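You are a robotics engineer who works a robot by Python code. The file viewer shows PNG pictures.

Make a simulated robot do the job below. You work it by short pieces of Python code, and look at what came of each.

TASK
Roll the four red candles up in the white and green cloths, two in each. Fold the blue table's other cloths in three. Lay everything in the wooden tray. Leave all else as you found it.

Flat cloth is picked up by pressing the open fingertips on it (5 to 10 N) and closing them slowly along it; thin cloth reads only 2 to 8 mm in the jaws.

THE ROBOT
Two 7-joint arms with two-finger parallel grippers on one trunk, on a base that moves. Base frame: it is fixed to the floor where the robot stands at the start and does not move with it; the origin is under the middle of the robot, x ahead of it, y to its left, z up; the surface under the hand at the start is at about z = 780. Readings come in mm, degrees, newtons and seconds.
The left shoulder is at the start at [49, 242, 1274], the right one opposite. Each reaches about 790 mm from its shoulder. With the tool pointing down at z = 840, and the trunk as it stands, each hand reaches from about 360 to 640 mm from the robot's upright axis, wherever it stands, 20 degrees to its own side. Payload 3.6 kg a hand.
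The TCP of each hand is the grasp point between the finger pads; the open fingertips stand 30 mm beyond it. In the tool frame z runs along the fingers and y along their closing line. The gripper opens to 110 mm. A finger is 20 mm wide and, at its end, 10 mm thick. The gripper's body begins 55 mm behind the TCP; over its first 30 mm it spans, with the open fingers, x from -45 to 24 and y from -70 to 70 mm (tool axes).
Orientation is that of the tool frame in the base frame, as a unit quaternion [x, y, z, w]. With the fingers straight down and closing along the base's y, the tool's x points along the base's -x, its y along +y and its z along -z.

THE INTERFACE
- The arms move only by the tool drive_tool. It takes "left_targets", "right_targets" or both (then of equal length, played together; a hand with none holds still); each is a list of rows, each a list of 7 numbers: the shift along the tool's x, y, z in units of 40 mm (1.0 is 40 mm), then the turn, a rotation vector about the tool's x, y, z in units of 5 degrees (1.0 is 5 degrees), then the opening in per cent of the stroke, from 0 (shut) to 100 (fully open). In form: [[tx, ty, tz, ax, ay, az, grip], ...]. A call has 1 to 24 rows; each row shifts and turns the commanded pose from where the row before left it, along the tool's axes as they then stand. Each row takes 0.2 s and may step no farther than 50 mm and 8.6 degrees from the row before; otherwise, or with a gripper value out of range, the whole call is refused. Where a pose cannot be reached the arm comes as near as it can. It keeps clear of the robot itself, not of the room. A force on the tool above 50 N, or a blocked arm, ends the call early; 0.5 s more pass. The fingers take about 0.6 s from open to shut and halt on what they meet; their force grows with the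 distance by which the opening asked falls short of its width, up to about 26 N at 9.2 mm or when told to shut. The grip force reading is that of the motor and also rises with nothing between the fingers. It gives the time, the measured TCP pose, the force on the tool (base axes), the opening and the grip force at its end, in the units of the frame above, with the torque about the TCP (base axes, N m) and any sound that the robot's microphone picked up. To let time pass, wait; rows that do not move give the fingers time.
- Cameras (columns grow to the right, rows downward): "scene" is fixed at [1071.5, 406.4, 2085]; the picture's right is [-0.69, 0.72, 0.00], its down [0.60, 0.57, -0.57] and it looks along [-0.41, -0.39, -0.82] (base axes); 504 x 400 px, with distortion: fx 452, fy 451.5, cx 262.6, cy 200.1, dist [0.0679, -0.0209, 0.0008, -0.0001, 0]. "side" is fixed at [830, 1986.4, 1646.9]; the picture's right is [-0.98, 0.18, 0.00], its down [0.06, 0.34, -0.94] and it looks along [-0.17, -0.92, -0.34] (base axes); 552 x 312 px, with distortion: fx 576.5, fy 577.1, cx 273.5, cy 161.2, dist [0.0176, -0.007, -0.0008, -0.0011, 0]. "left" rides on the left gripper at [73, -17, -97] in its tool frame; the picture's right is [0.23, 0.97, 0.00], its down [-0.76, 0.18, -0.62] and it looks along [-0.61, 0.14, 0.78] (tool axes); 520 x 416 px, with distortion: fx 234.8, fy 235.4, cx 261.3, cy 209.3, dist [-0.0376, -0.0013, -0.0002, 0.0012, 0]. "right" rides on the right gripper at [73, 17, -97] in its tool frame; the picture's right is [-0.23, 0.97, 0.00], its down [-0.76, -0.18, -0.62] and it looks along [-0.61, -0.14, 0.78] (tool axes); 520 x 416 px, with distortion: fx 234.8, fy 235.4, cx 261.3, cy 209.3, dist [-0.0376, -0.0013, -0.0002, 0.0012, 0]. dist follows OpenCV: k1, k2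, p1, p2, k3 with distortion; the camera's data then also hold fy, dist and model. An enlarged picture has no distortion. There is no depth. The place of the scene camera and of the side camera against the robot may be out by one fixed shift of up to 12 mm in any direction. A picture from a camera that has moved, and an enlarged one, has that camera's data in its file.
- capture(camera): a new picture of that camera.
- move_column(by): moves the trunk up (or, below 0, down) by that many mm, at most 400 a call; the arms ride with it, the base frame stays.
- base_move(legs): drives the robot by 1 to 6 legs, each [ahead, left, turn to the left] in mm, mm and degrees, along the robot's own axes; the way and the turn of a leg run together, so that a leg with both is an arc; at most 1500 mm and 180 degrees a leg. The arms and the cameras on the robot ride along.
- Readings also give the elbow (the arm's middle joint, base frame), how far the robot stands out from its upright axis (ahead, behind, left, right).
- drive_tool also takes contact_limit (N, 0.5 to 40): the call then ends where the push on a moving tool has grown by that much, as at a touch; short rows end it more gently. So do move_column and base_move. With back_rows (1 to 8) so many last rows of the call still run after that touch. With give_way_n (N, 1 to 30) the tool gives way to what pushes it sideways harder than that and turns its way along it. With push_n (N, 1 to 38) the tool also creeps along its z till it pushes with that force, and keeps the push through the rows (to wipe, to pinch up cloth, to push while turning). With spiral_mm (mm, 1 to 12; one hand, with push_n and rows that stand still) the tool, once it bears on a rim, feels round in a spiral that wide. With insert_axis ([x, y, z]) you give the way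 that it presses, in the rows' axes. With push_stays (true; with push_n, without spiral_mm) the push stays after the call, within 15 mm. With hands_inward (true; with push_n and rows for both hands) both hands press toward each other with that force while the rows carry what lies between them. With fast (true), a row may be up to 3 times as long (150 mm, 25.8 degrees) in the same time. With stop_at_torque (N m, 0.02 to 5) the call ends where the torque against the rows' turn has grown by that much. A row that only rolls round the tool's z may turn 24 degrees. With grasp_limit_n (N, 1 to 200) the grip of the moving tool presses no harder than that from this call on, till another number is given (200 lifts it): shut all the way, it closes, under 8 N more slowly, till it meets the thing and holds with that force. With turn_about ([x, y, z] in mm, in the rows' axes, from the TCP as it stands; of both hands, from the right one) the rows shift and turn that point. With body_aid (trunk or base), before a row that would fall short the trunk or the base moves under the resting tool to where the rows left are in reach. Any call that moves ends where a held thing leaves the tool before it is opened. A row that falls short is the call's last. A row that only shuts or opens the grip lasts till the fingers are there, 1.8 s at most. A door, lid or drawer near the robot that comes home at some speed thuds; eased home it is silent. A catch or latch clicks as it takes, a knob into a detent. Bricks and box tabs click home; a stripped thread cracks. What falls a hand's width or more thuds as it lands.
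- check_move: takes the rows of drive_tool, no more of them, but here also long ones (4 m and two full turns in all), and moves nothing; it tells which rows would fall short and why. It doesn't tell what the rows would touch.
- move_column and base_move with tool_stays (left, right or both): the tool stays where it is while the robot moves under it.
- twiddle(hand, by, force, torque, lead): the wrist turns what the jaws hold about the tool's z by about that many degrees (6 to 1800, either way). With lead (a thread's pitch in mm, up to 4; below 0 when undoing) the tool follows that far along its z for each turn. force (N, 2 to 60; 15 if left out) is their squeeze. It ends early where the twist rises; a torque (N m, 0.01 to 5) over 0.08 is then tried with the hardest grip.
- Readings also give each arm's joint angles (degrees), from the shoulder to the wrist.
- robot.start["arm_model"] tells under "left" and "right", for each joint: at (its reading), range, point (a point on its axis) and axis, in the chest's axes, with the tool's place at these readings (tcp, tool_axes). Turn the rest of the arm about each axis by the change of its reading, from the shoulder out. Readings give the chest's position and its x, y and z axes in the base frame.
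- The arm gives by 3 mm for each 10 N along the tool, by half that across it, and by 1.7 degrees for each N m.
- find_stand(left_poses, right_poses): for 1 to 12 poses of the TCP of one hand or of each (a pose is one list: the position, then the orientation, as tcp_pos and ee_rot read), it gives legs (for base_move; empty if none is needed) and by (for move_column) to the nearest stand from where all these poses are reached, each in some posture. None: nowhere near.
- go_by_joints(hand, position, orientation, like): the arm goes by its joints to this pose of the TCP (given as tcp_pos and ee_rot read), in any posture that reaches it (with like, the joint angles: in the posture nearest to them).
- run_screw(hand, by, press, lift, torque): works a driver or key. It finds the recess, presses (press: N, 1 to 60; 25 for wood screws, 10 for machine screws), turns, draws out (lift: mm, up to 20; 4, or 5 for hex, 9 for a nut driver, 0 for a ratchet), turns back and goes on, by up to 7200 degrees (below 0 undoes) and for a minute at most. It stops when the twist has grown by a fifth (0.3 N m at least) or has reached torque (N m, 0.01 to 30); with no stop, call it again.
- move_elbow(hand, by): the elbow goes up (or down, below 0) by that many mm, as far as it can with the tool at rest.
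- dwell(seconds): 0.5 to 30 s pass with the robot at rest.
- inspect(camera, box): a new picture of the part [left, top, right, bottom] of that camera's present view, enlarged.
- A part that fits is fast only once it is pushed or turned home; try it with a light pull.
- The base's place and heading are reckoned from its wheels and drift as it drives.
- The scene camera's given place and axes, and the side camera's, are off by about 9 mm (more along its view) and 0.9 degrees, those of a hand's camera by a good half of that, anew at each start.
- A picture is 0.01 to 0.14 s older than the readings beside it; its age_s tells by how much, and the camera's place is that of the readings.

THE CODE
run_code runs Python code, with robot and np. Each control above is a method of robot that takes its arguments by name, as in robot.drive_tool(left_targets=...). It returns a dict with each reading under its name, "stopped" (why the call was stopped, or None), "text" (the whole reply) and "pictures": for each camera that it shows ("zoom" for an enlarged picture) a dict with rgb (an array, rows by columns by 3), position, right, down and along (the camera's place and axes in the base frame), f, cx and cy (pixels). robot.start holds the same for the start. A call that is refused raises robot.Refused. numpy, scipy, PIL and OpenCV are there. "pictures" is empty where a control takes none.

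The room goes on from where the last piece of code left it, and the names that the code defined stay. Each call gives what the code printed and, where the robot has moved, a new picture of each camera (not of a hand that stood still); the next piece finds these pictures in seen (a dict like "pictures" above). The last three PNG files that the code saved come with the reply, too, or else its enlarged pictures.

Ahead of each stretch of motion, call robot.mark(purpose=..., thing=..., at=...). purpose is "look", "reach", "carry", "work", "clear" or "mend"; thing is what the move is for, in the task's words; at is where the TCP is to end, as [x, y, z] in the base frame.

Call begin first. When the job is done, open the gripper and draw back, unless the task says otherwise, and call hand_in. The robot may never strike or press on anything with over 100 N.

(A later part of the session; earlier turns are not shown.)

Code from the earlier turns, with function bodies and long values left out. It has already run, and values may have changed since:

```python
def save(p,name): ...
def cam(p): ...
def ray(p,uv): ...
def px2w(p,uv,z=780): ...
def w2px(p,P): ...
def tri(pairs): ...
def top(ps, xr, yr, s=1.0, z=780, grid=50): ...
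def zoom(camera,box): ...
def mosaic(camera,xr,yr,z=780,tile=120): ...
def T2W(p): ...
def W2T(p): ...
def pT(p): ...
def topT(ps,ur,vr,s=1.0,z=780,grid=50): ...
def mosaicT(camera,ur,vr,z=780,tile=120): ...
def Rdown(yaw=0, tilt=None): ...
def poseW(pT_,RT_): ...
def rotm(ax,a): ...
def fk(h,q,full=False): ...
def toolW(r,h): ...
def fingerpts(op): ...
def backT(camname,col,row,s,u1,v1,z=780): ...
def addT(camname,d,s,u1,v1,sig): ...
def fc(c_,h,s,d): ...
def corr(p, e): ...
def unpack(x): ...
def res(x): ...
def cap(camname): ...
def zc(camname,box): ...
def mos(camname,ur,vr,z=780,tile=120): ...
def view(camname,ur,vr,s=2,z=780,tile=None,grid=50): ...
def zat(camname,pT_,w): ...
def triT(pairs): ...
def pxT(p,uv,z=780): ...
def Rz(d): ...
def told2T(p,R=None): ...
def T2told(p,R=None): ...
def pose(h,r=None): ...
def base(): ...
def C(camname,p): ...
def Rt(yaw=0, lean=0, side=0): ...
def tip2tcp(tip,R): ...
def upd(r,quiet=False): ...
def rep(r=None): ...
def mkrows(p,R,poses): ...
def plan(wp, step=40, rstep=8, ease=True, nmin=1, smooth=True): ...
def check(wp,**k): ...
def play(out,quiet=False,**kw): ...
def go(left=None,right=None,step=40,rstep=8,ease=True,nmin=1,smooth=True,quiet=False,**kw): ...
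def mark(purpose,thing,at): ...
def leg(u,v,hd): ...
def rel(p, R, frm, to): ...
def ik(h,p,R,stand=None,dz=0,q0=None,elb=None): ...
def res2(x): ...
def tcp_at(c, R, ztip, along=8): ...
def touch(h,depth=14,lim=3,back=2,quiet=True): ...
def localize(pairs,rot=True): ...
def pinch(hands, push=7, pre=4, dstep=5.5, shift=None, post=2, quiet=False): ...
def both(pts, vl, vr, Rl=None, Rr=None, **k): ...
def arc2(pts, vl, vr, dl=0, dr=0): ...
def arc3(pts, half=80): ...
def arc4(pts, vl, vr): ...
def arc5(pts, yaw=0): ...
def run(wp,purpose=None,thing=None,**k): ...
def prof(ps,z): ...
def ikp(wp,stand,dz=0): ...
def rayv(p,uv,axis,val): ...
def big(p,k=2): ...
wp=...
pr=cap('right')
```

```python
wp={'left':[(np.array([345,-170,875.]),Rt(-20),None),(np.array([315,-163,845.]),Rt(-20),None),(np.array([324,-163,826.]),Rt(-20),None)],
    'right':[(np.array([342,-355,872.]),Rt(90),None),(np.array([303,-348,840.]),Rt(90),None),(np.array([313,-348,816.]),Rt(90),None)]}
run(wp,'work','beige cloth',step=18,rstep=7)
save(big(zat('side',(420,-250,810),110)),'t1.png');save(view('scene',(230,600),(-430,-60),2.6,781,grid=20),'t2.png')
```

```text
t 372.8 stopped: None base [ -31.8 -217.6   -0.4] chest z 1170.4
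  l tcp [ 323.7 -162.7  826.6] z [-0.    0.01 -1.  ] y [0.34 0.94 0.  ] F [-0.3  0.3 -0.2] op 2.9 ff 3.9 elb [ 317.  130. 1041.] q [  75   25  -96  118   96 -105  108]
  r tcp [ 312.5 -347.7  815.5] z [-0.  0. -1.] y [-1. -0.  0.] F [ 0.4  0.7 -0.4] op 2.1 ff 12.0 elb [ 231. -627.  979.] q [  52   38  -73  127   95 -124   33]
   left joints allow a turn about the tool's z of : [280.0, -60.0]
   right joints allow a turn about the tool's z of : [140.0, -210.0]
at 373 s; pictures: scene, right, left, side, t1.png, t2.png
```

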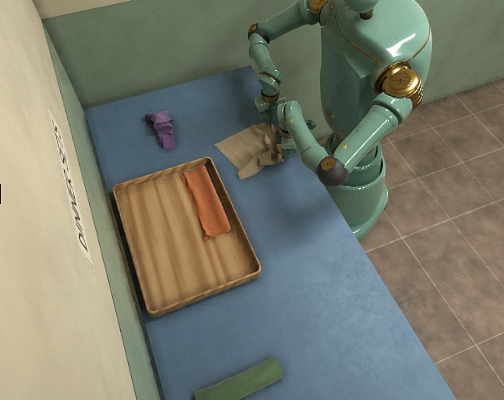

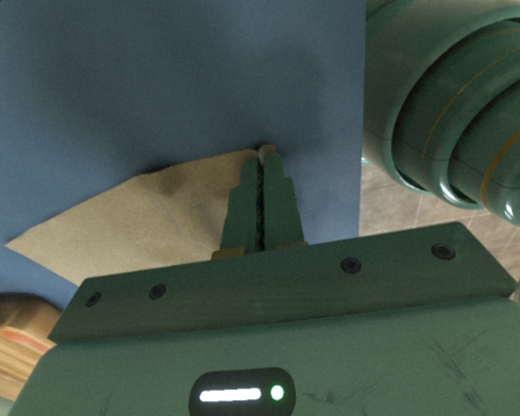

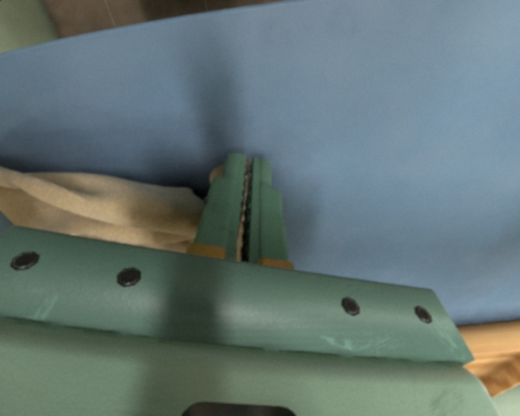

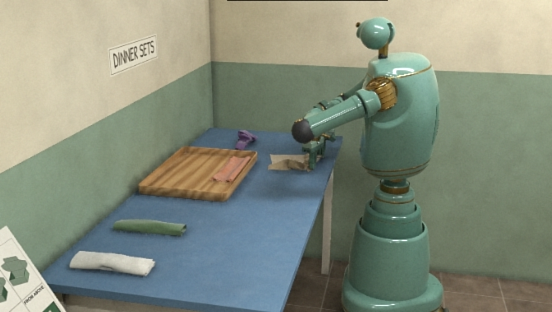

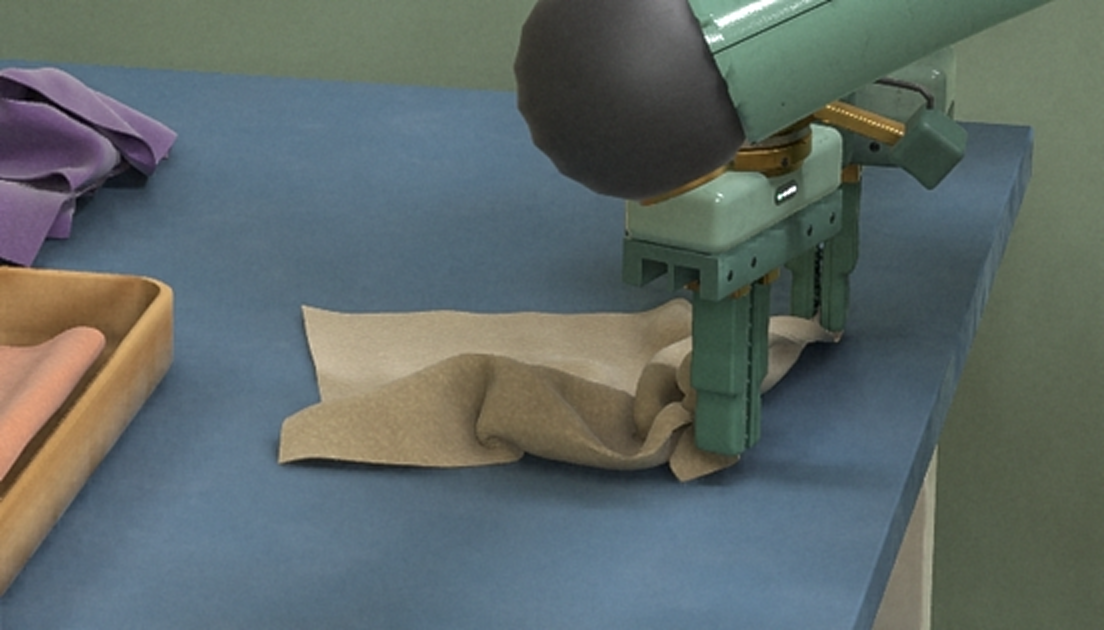

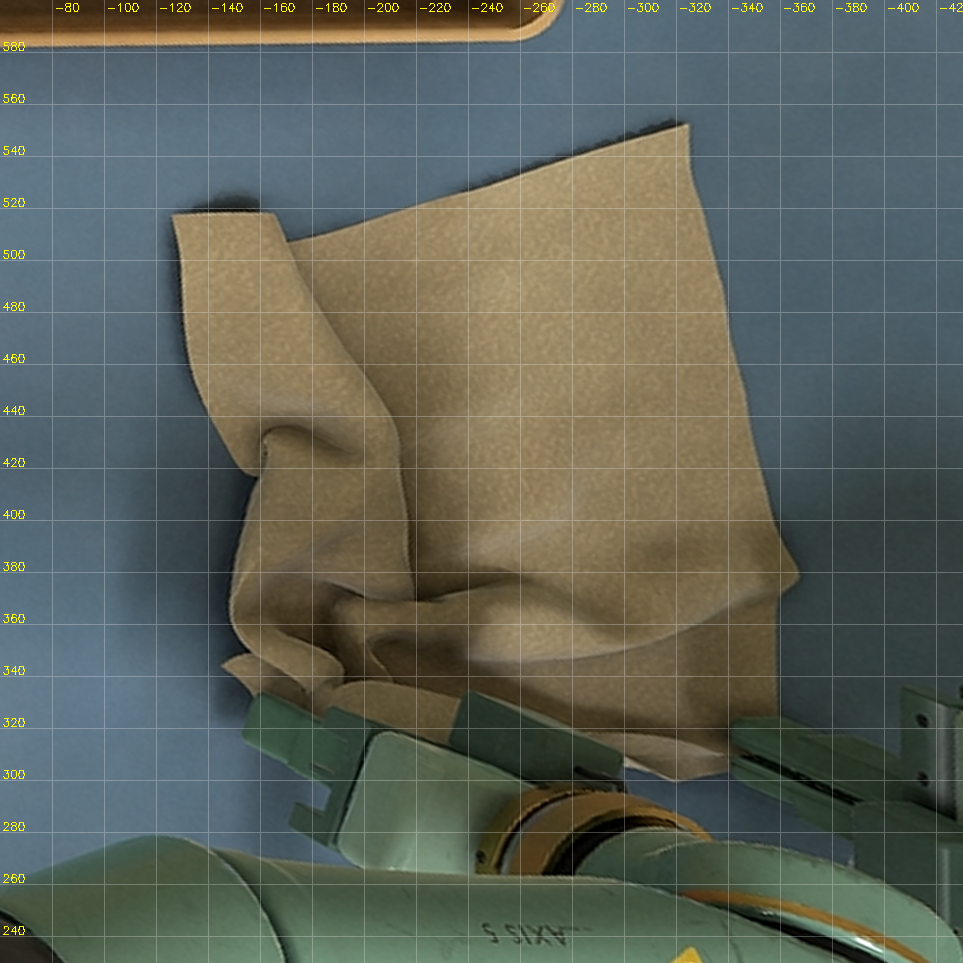

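```python
Z1=zc('left',(0,110,260,290));save(big(Z1),'t1.png')
save(big(zat('scene',(340,-250,790),62)),'t2.png')
save(big(zat('side',(340,-250,800),50)),'t3.png')
```

```text
at 373 s; pictures: t1.png, t2.png, t3.png
```

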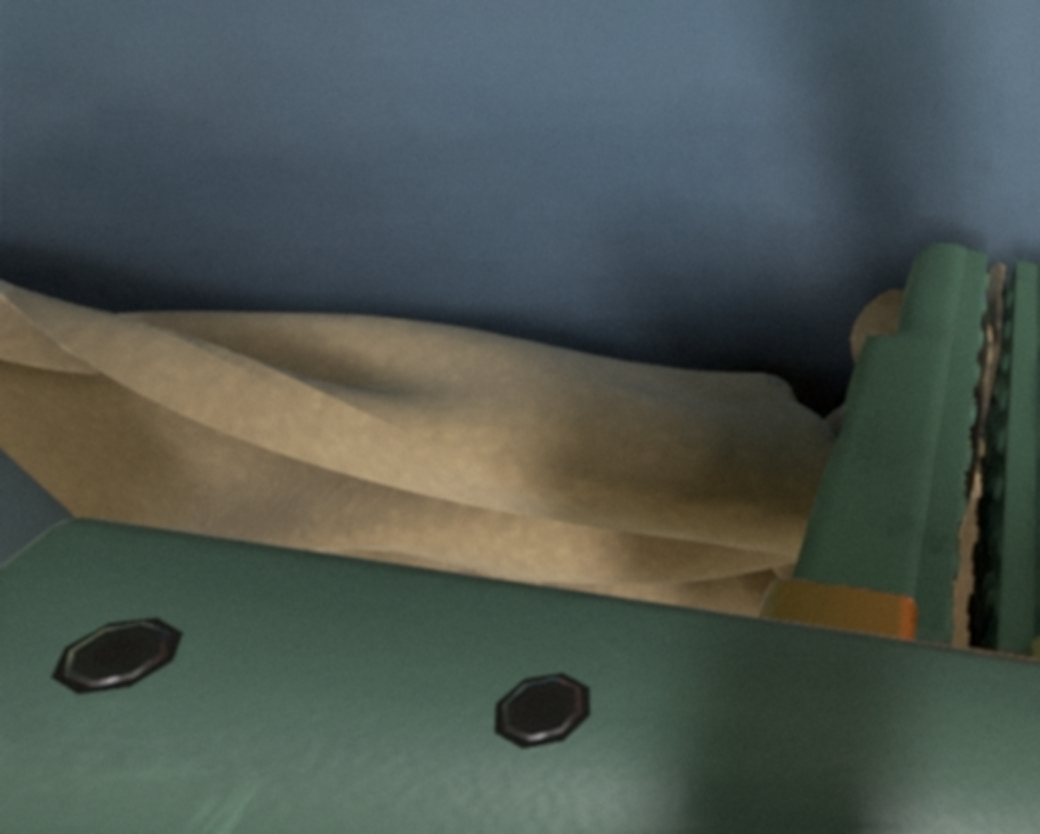

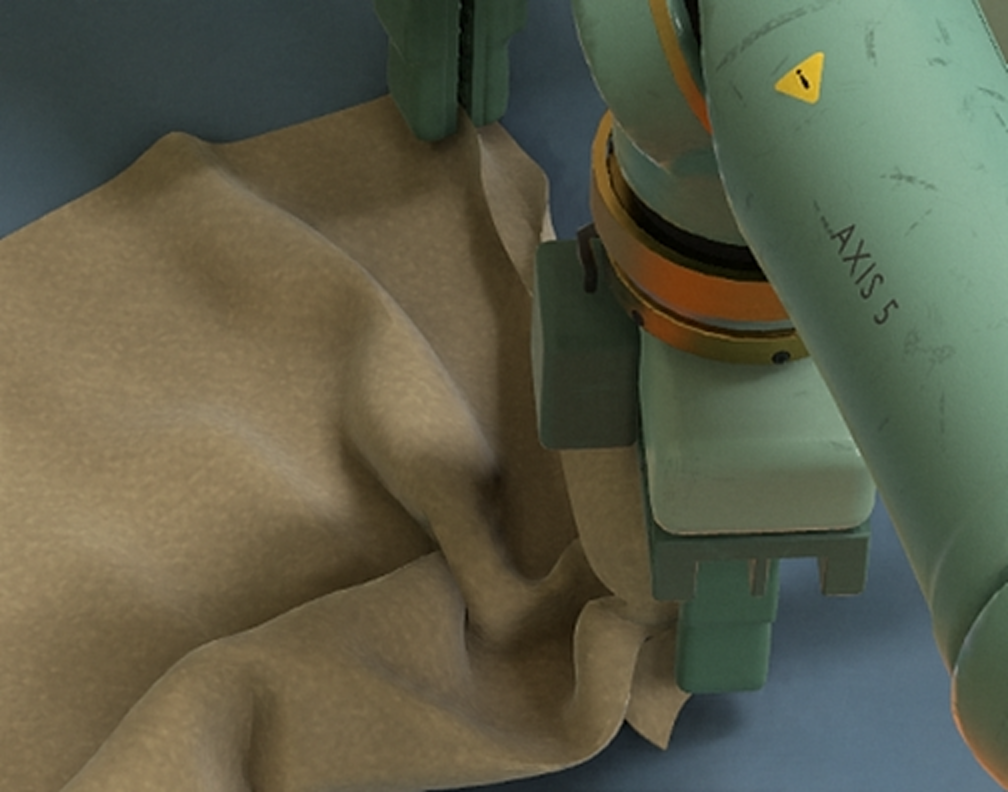

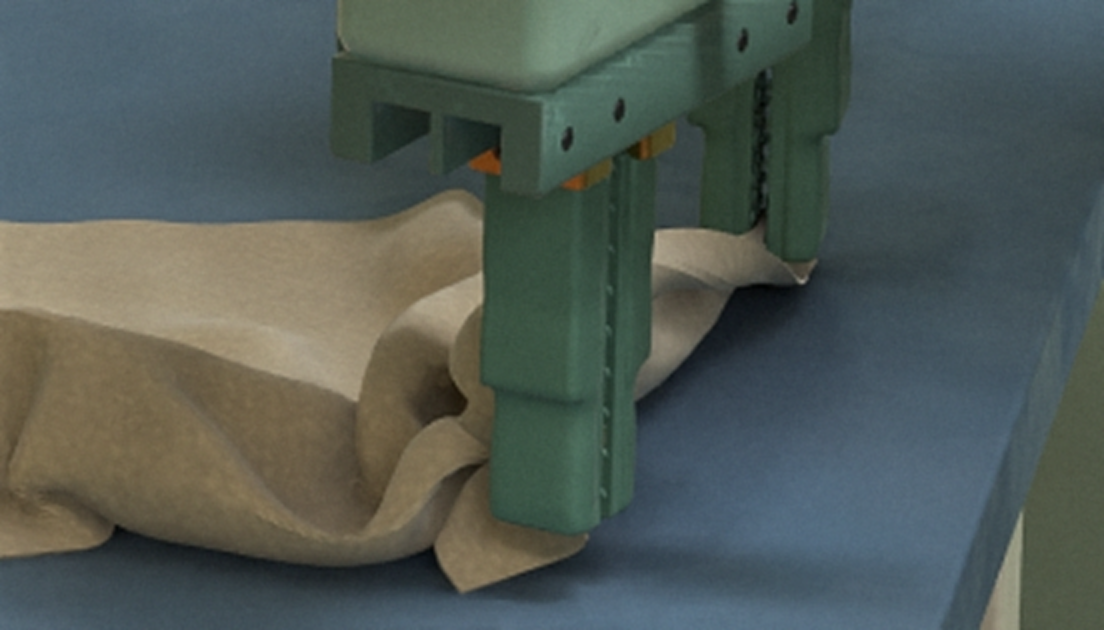

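```python
wp={'left':[(np.array([292,-162,824.]),Rt(-20),None)],'right':[(np.array([285,-346,814.5]),Rt(90),None)]}
run(wp,'work','beige cloth',step=10,quiet=True)
mark('clear','beige cloth',(290,-346,870))
go(left=[(None,None,36)],right=[(None,None,30)],nmin=3,ease=False,quiet=True)
wp={'left':[(np.array([294,-160,860.]),Rt(-15),33),(np.array([320,-165,890.]),Rt(-5),33)],'right':[(np.array([287,-346,850.]),Rt(92),33),(np.array([340,-375,890.]),Rt(110),33)]}
run(wp,step=24)
save(big(zat('side',(400,-250,810),110)),'t1.png');save(view('scene',(230,600),(-430,-60),2.6,781,grid=20),'t2.png')
```

```text
t 377.4 stopped: None base [ -31.8 -217.6   -0.4] chest z 1170.2
  l tcp [ 319.5 -165.1  890.2] z [ 0.01  0.   -1.  ] y [0.08 1.   0.  ] F [-0.3  0.4  0.1] op 32.9 ff 0.1 elb [ 335.  130. 1090.] q [  85   25  -95  124  107 -108  130]
  r tcp [ 340.7 -374.7  890.6] z [-0.  0. -1.] y [-0.94 -0.34  0.  ] F [ 0.6  0.4 -0.2] op 33.1 ff 0.1 elb [ 253. -648. 1027.] q [  63   42  -68  130  114 -130   17]
   left joints allow a turn about the tool's z of : [320.0, -40.0]
   right joints allow a turn about the tool's z of : [160.0, -200.0]
at 377 s; pictures: scene, right, left, side, t1.png, t2.png
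```

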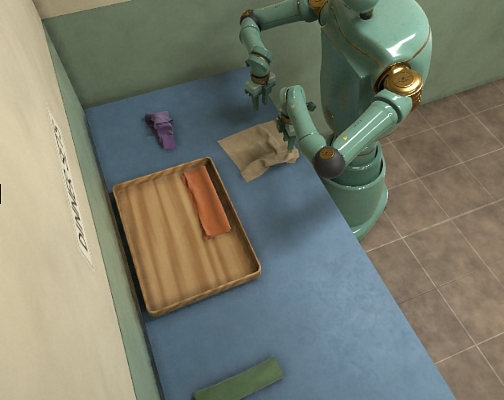

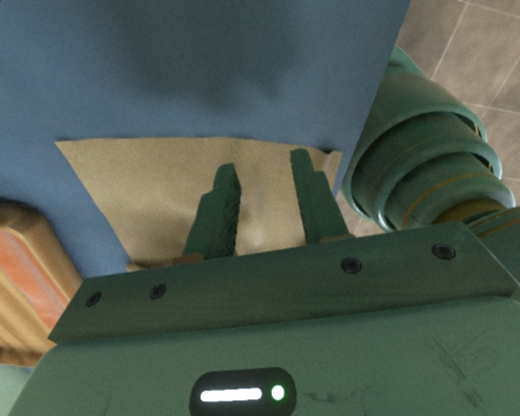

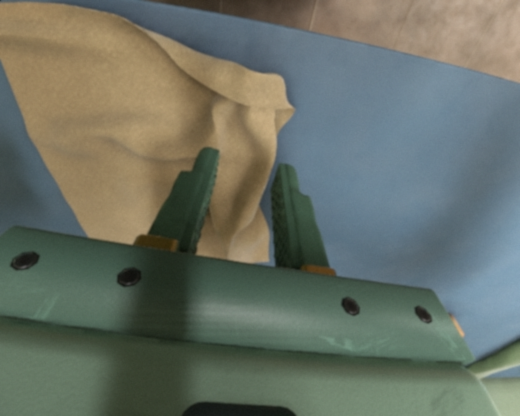

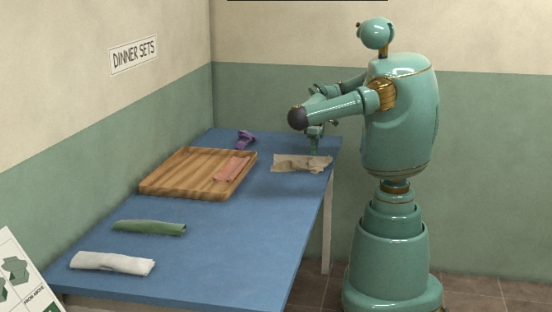

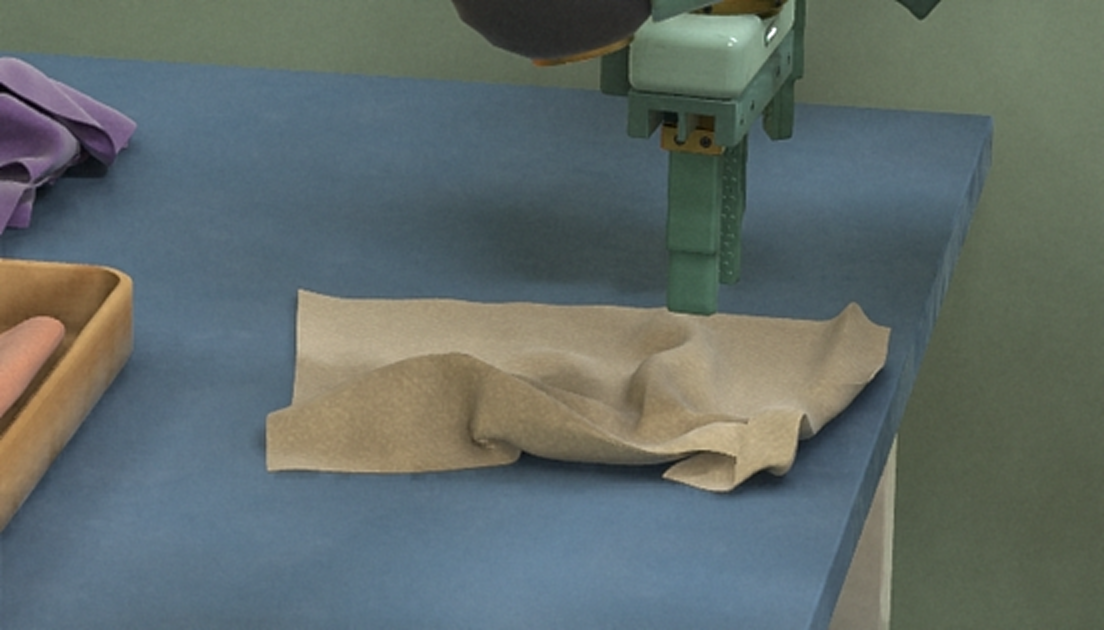

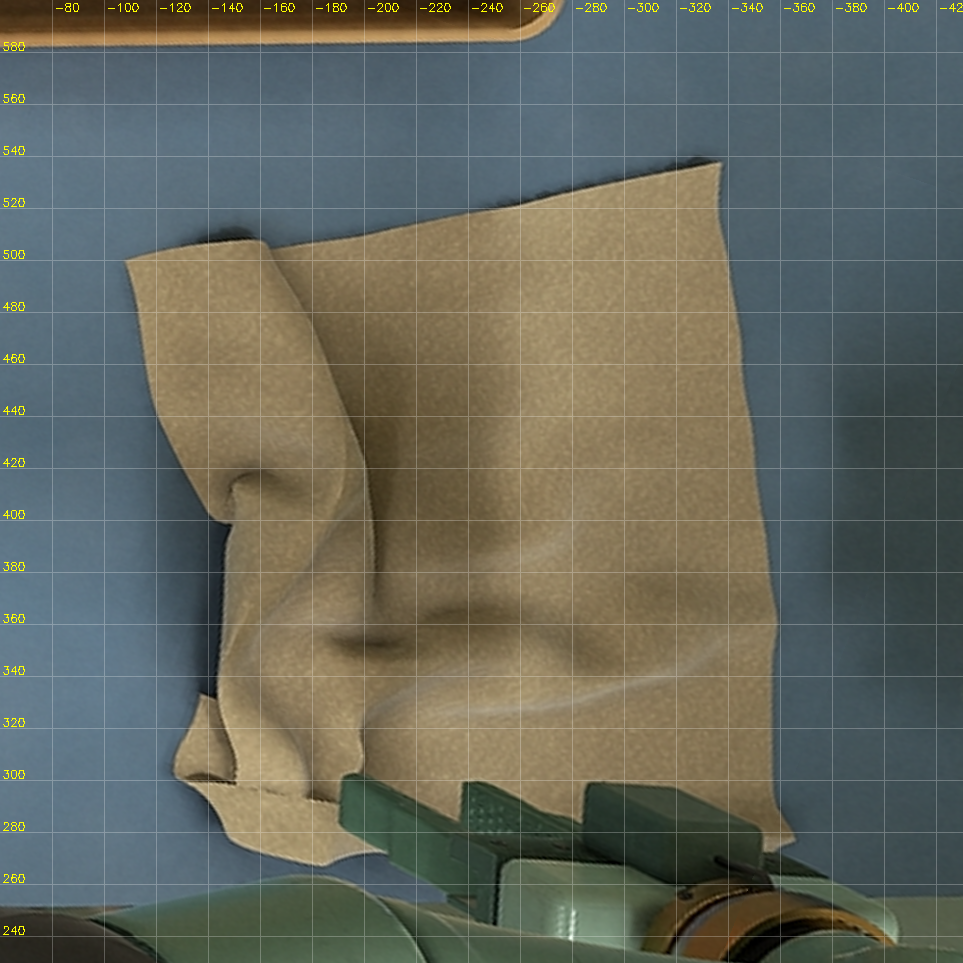

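```python
save(view('left',(230,520),(-400,-90),3,782,grid=20,tile=160),'t1.png')
save(view('right',(230,580),(-400,-150),2.6,782,grid=20,tile=160),'t2.png')
```

```text
at 377 s; pictures: t1.png, t2.png
```

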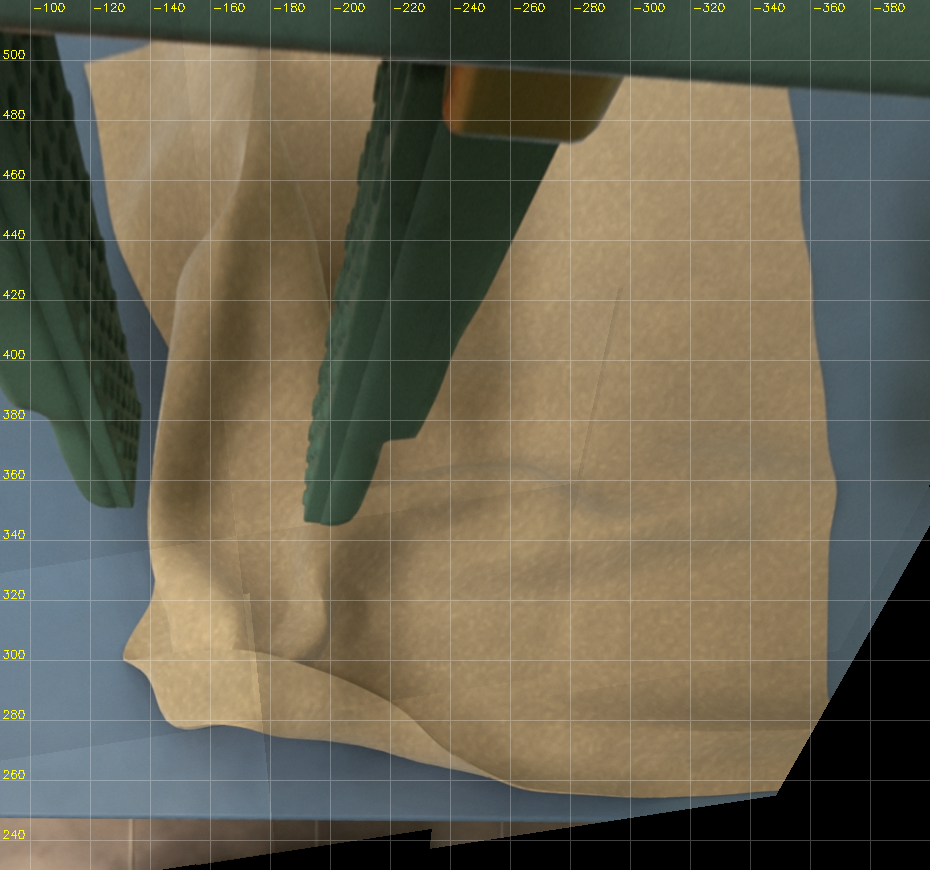

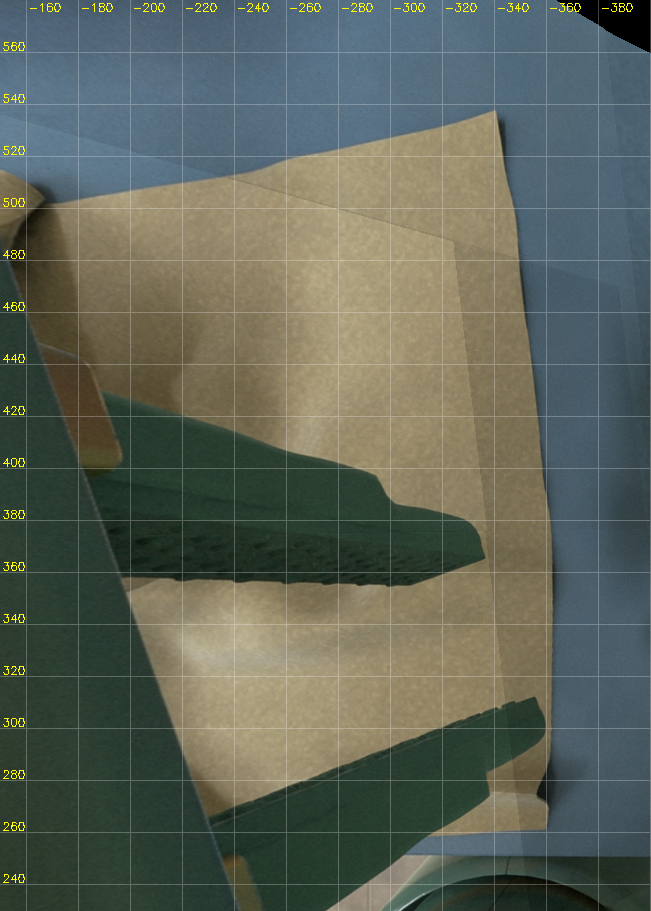

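```python
def pair(pts,half):
    # (u,v of the middle, heading from the left hand to the right, z of the tips, tilt[, opening])
    W={'left':[],'right':[]}
    for p in pts:
        d=np.array([np.cos(np.radians(p[2])),np.sin(np.radians(p[2]))])*(half if np.isscalar(half) else half[len(W['left'])])
        a=arc5([(p[0]-d[0],p[1]-d[1],p[0]+d[0],p[1]+d[1],*p[3:])],p[2]+90)
        for h in W: W[h]+=a[h]
    return W
wA=pair([(388,-263,5.4,835,0,33),(388,-263,5.4,787,0,33)],105.5)
wB=pair([(388,-263,5.4,800,0),(410,-255,-15,880,0),(450,-235,-50,960,5),(500,-215,-90,1035,20)],104.5)
ikp({h:wA[h]+wB[h] for h in wA},None)
r=check({h:wA[h]+wB[h] for h in wA})
```

```text
l [ 283. -273.  865.] [  83.    2.  -98.  109.  106. -106.  148.] 0.0 [ 349.    8. 1076.]
l [ 283. -273.  817.] [  77.    2. -101.  105.   97. -103.  144.] 0.0 [ 337.    9. 1042.]
l [ 284. -273.  830.] [  79.    2. -100.  106.  100. -104.  145.] 0.0 [ 341.    9. 1052.]
l [ 309. -228.  910.] [  88.   11.  -92.  116.  113. -111.  126.] 0.0 [ 355.   58. 1103.]
l [ 381. -157.  990.] [  93.   23.  -81.  115.  129. -127.   86.] 0.0 [ 349.  119. 1140.]
l [ 490. -110. 1063.] [  87.   26.  -61.  107.  120. -141.   34.] 0.0 [ 339.  138. 1121.]
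r [ 493. -253.  865.] [  67.    9.  -62.   78.   99. -128.  -82.] 0.0 [ 319. -480. 1011.]
r [ 493. -253.  817.] [  63.    8.  -63.   74.   90. -120.  -90.] 0.0 [ 307. -474.  991.]
r [ 492. -253.  830.] [  64.    8.  -63.   76.   92. -122.  -88.] 0.0 [ 310. -477.  997.]
r [ 511. -282.  910.] [  75.   14.  -66.   79.  109. -128.  -62.] 0.0 [ 335. -507. 1053.]
r [ 515. -317.  990.] [  87.   23.  -69.   88.  119. -125.  -26.] 0.0 [ 340. -557. 1112.]
r [ 490. -320. 1063.] [  99.   29.  -76.  106.  116. -121.   25.] 0.0 [ 334. -586. 1175.]
25 rows: every row is in reach
at 377 s; pictures: scene, side
```

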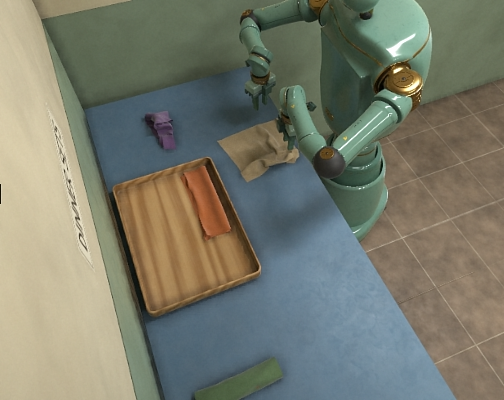

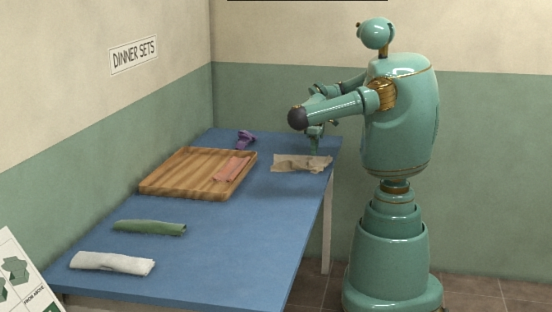

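```python
h1=pair([(388,-263,5.4,812,0,33)],105.5)
wp={'left':[(np.array([303,-198,885.]),Rt(-2),33)]+h1['left'],'right':[(np.array([440,-345,885.]),Rt(148),33)]+h1['right']}
run(wp,'reach','beige cloth',step=32)
save(view('left',(230,360),(-400,-170),4,782,grid=20,tile=160),'t1.png')
save(view('right',(430,570),(-380,-150),4,782,grid=20,tile=160),'t2.png')
```

```text
t 380.0 stopped: None base [ -31.8 -217.6   -0.4] chest z 1170.7
  l tcp [ 283.4 -272.7  841.4] z [-0. -0. -1.] y [-0.09  1.   -0.  ] F [-0.3  0.1  0. ] op 32.9 ff 0.0 elb [ 341.   16. 1053.] q [  79    4 -100  109  100 -105  146]
  r tcp [ 493.  -253.4  841.5] z [-0. -0. -1.] y [ 0.1 -1.   0. ] F [ 0.3  0.5 -0.3] op 33.1 ff 0.1 elb [ 299. -468.  980.] q [  60    6  -55   79   93 -133  -83]
   left joints allow a turn about the tool's z of : [330.0, -30.0]
   right joints allow a turn about the tool's z of : [250.0, -90.0]
at 380 s; pictures: scene, right, left, side, t1.png, t2.png
```

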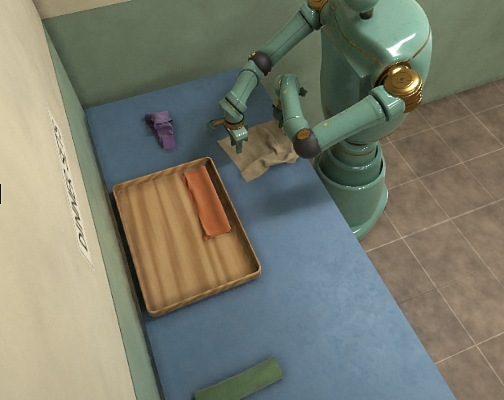

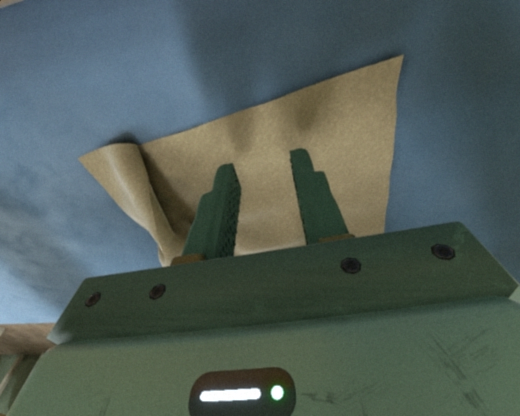

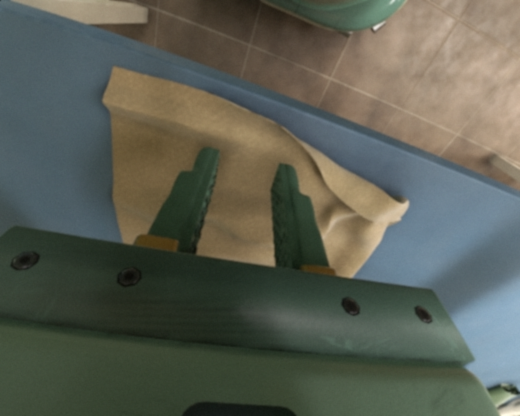

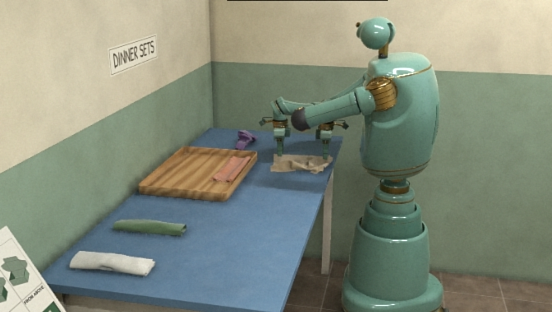

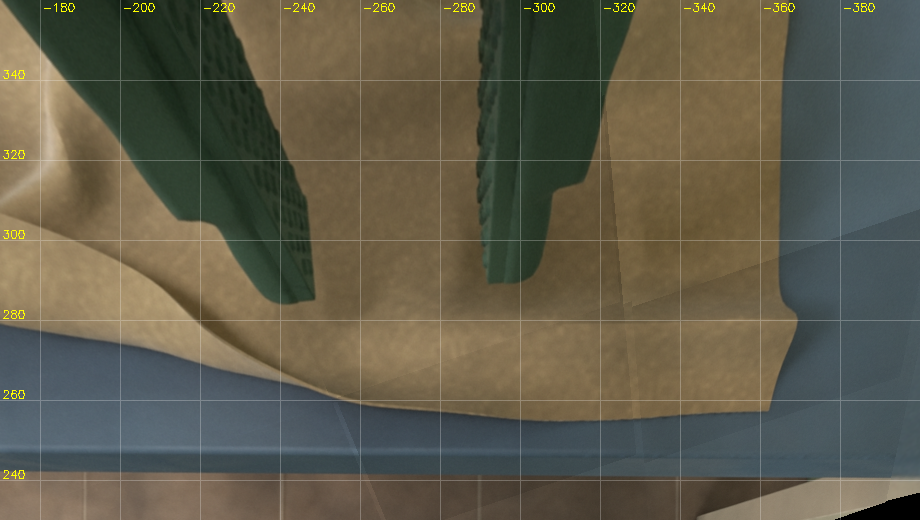

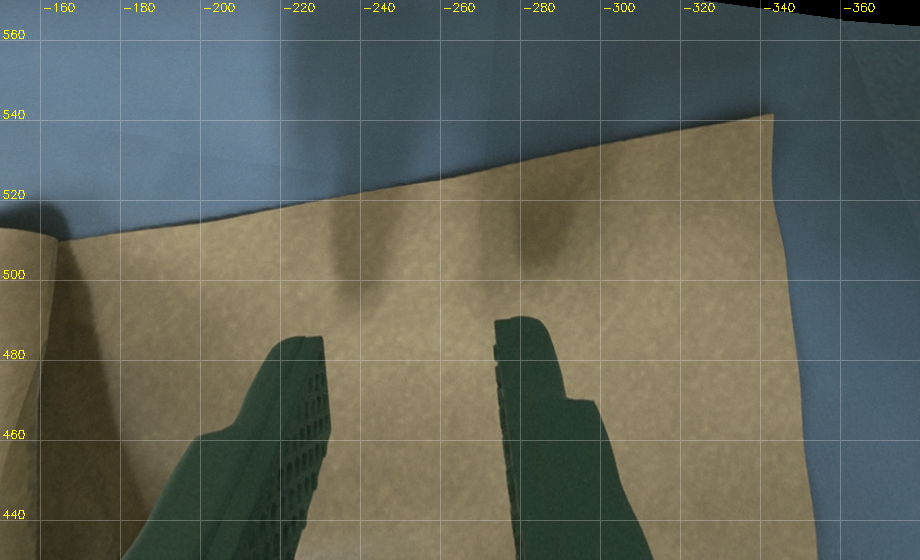

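```python
run(arc5([(285,-272,497,-255,787,0,33)],96),'reach','beige cloth',step=14,quiet=True)
mark('work','beige cloth',(497,-255,811))
r=pinch(['left','right'])
```

```text
t 384.2 stopped: None base [ -31.8 -217.6   -0.4] chest z 1170.2
  l tcp [ 284.2 -272.2  813.7] z [-0.  0. -1.] y [-0.11  0.99  0.  ] F [0.2 1.  5.7] op 1.8 ff 25.8 elb [ 332.   16. 1032.] q [  75    4 -101  106   96 -104  144]
  r tcp [ 497.4 -254.1  811.6] z [ 0.01  0.01 -1.  ] y [ 0.11 -0.99 -0.01] F [-0.5  1.2  7.8] op 2.0 ff 10.4 elb [ 290. -465.  969.] q [  57    6  -55   76   85 -126  -91]
   left_mean force : [0.46, 0.77, 6.09]
   right_mean force : [0.45, 0.68, 5.79]
   left joints allow a turn about the tool's z of : [310.0, -30.0]
   right joints allow a turn about the tool's z of : [270.0, -80.0]
at 384 s; pictures: scene, right, left, side
```

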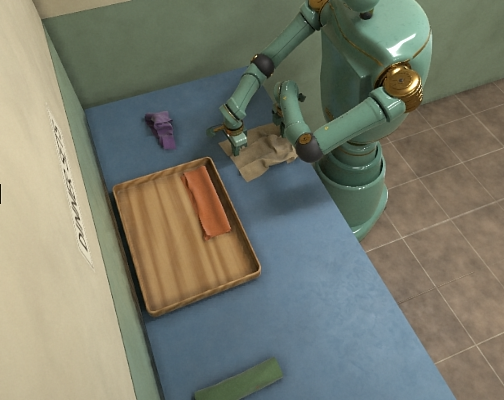

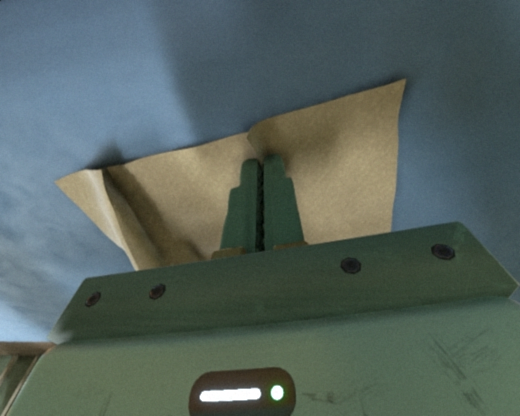

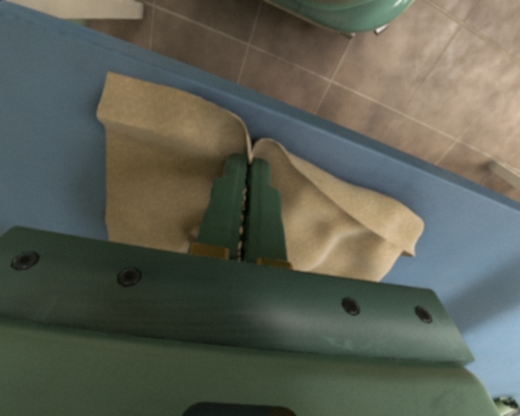

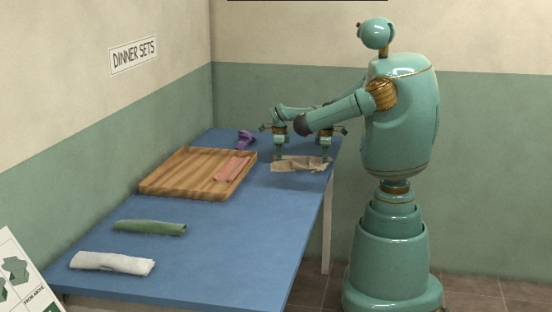

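```python
wp=pair([(391,-263,4.8,800,0),(408,-252,-10,885,0),(445,-232,-48,975,6),(500,-215,-90,1040,22)],106.5)
run(wp,'work','beige cloth',step=28,rstep=7.5)
save(big(zat('side',(500,-215,930),110)),'t1.png');save(big(zat('scene',(500,-215,930),120)),'t2.png')
```

```text
t 388.3 stopped: None base [ -31.8 -217.6   -0.4] chest z 1169.6
  l tcp [ 489.3 -108.5 1065.4] z [ 0.37 -0.   -0.93] y [0.93 0.   0.37] F [-0.2  0.4 -0.1] op 1.8 ff 25.9 elb [ 333.  149. 1114.] q [  86   28  -61  110  118 -140   34]
  r tcp [ 488.8 -320.3 1064.8] z [ 0.37 -0.   -0.93] y [-0.93  0.   -0.37] F [ 0.4  0.7 -0.6] op 2.0 ff 10.2 elb [ 334. -586. 1159.] q [  96   29  -71  110  117 -128   31]
   left joints allow a turn about the tool's z of : [220.0, -150.0]
   right joints allow a turn about the tool's z of : [150.0, -220.0]
at 389 s; pictures: scene, right, left, side, t1.png, t2.png
```

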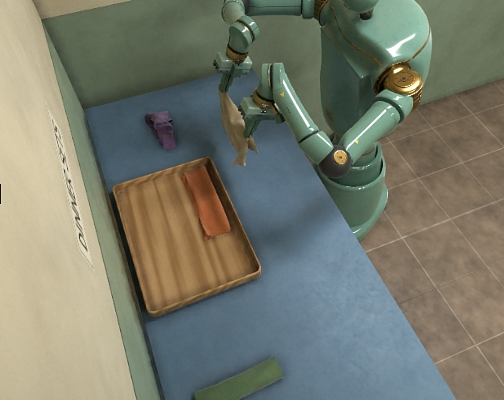

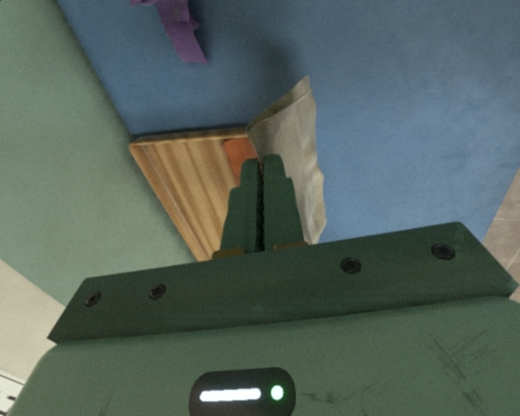

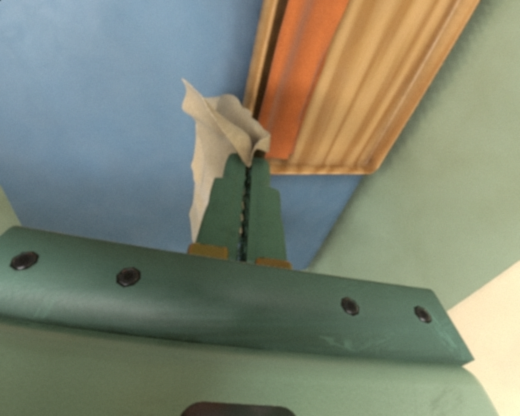

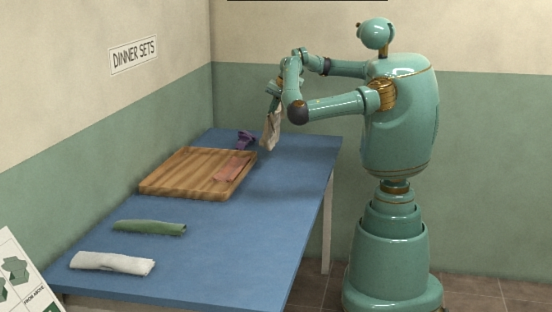

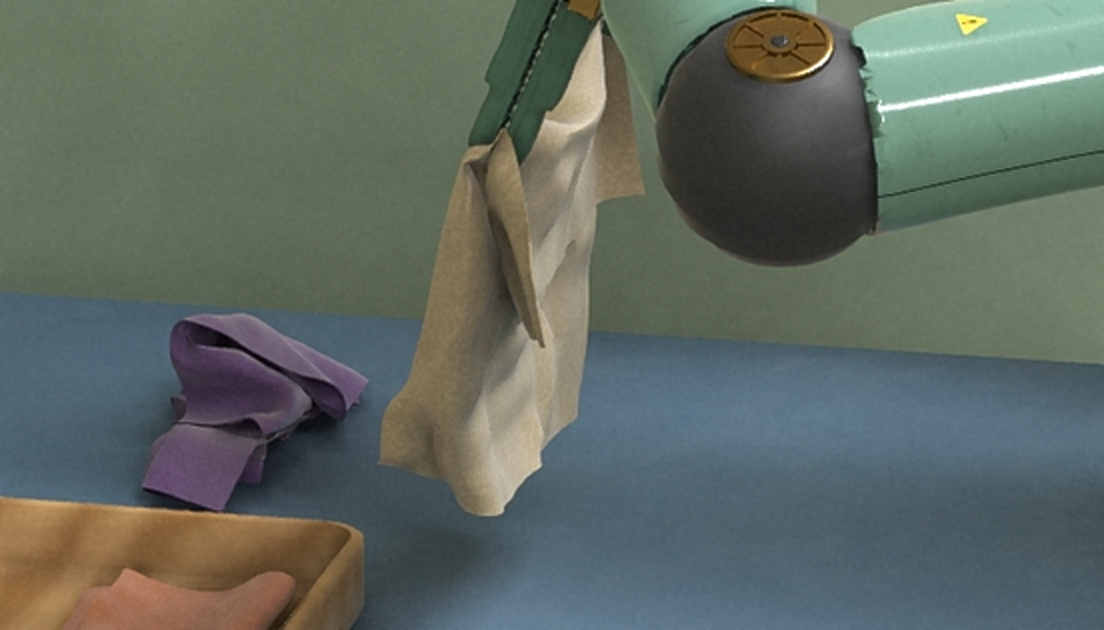

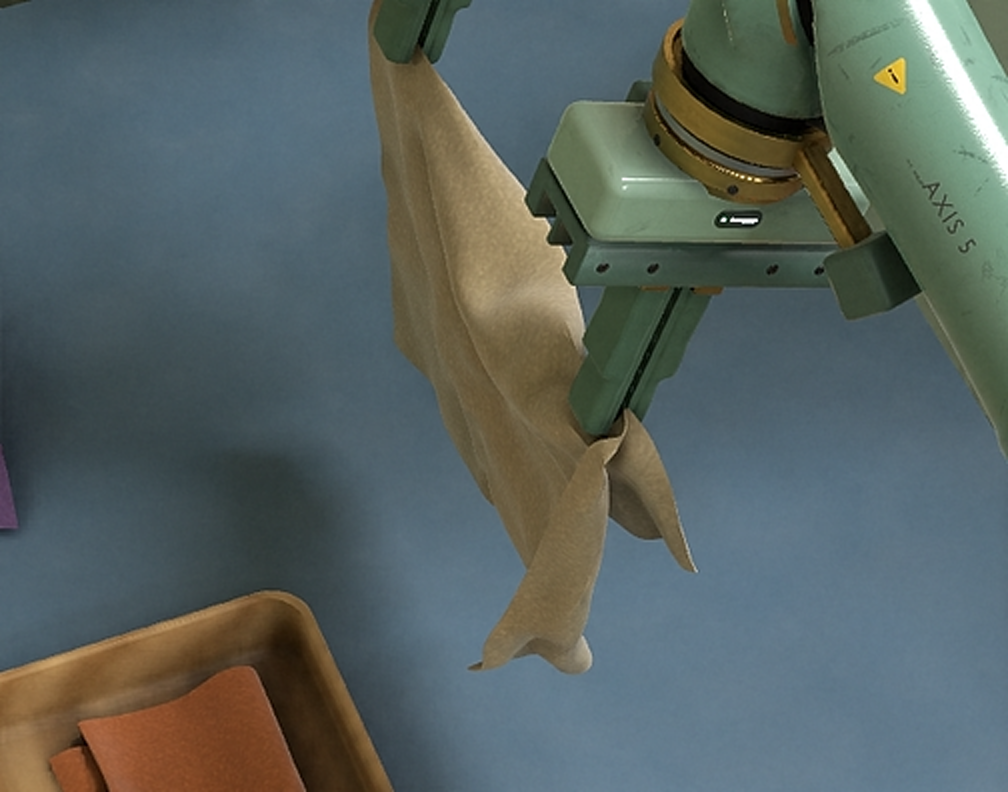

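```python
mark('carry','beige cloth',(597,-185,1065))
upd(robot.base_move(legs=[leg(78,-82,0)]))
pl=cap('left');pr=cap('right')
save(topT([pl],(520,980),(-300,300),1.6,818,50),'t1.png')
save(topT([pr],(520,980),(-300,300),1.6,818,50),'t2.png')
save(big(zat('side',(400,-82,860),200)),'t3.png')
```

```text
t 391.5 stopped: None base [ 78.3 -73.8  -0. ] chest z 1169.6
  l tcp [ 598.9   35.2 1065.3] z [ 0.37  0.   -0.93] y [0.93 0.01 0.37] F [-0.   0.1 -0.2] op 1.8 ff 26.0 elb [ 441.  292. 1115.] q [  86   28  -61  110  118 -140   34]
  r tcp [ 599.7 -177.4 1063.8] z [ 0.37 -0.   -0.93] y [-0.93 -0.   -0.37] F [ 0.3  0.7 -0.7] op 2.0 ff 10.7 elb [ 445. -444. 1158.] q [  96   29  -71  110  117 -128   31]
at 393 s; pictures: scene, right, left, side, t1.png, t2.png, t3.png
```

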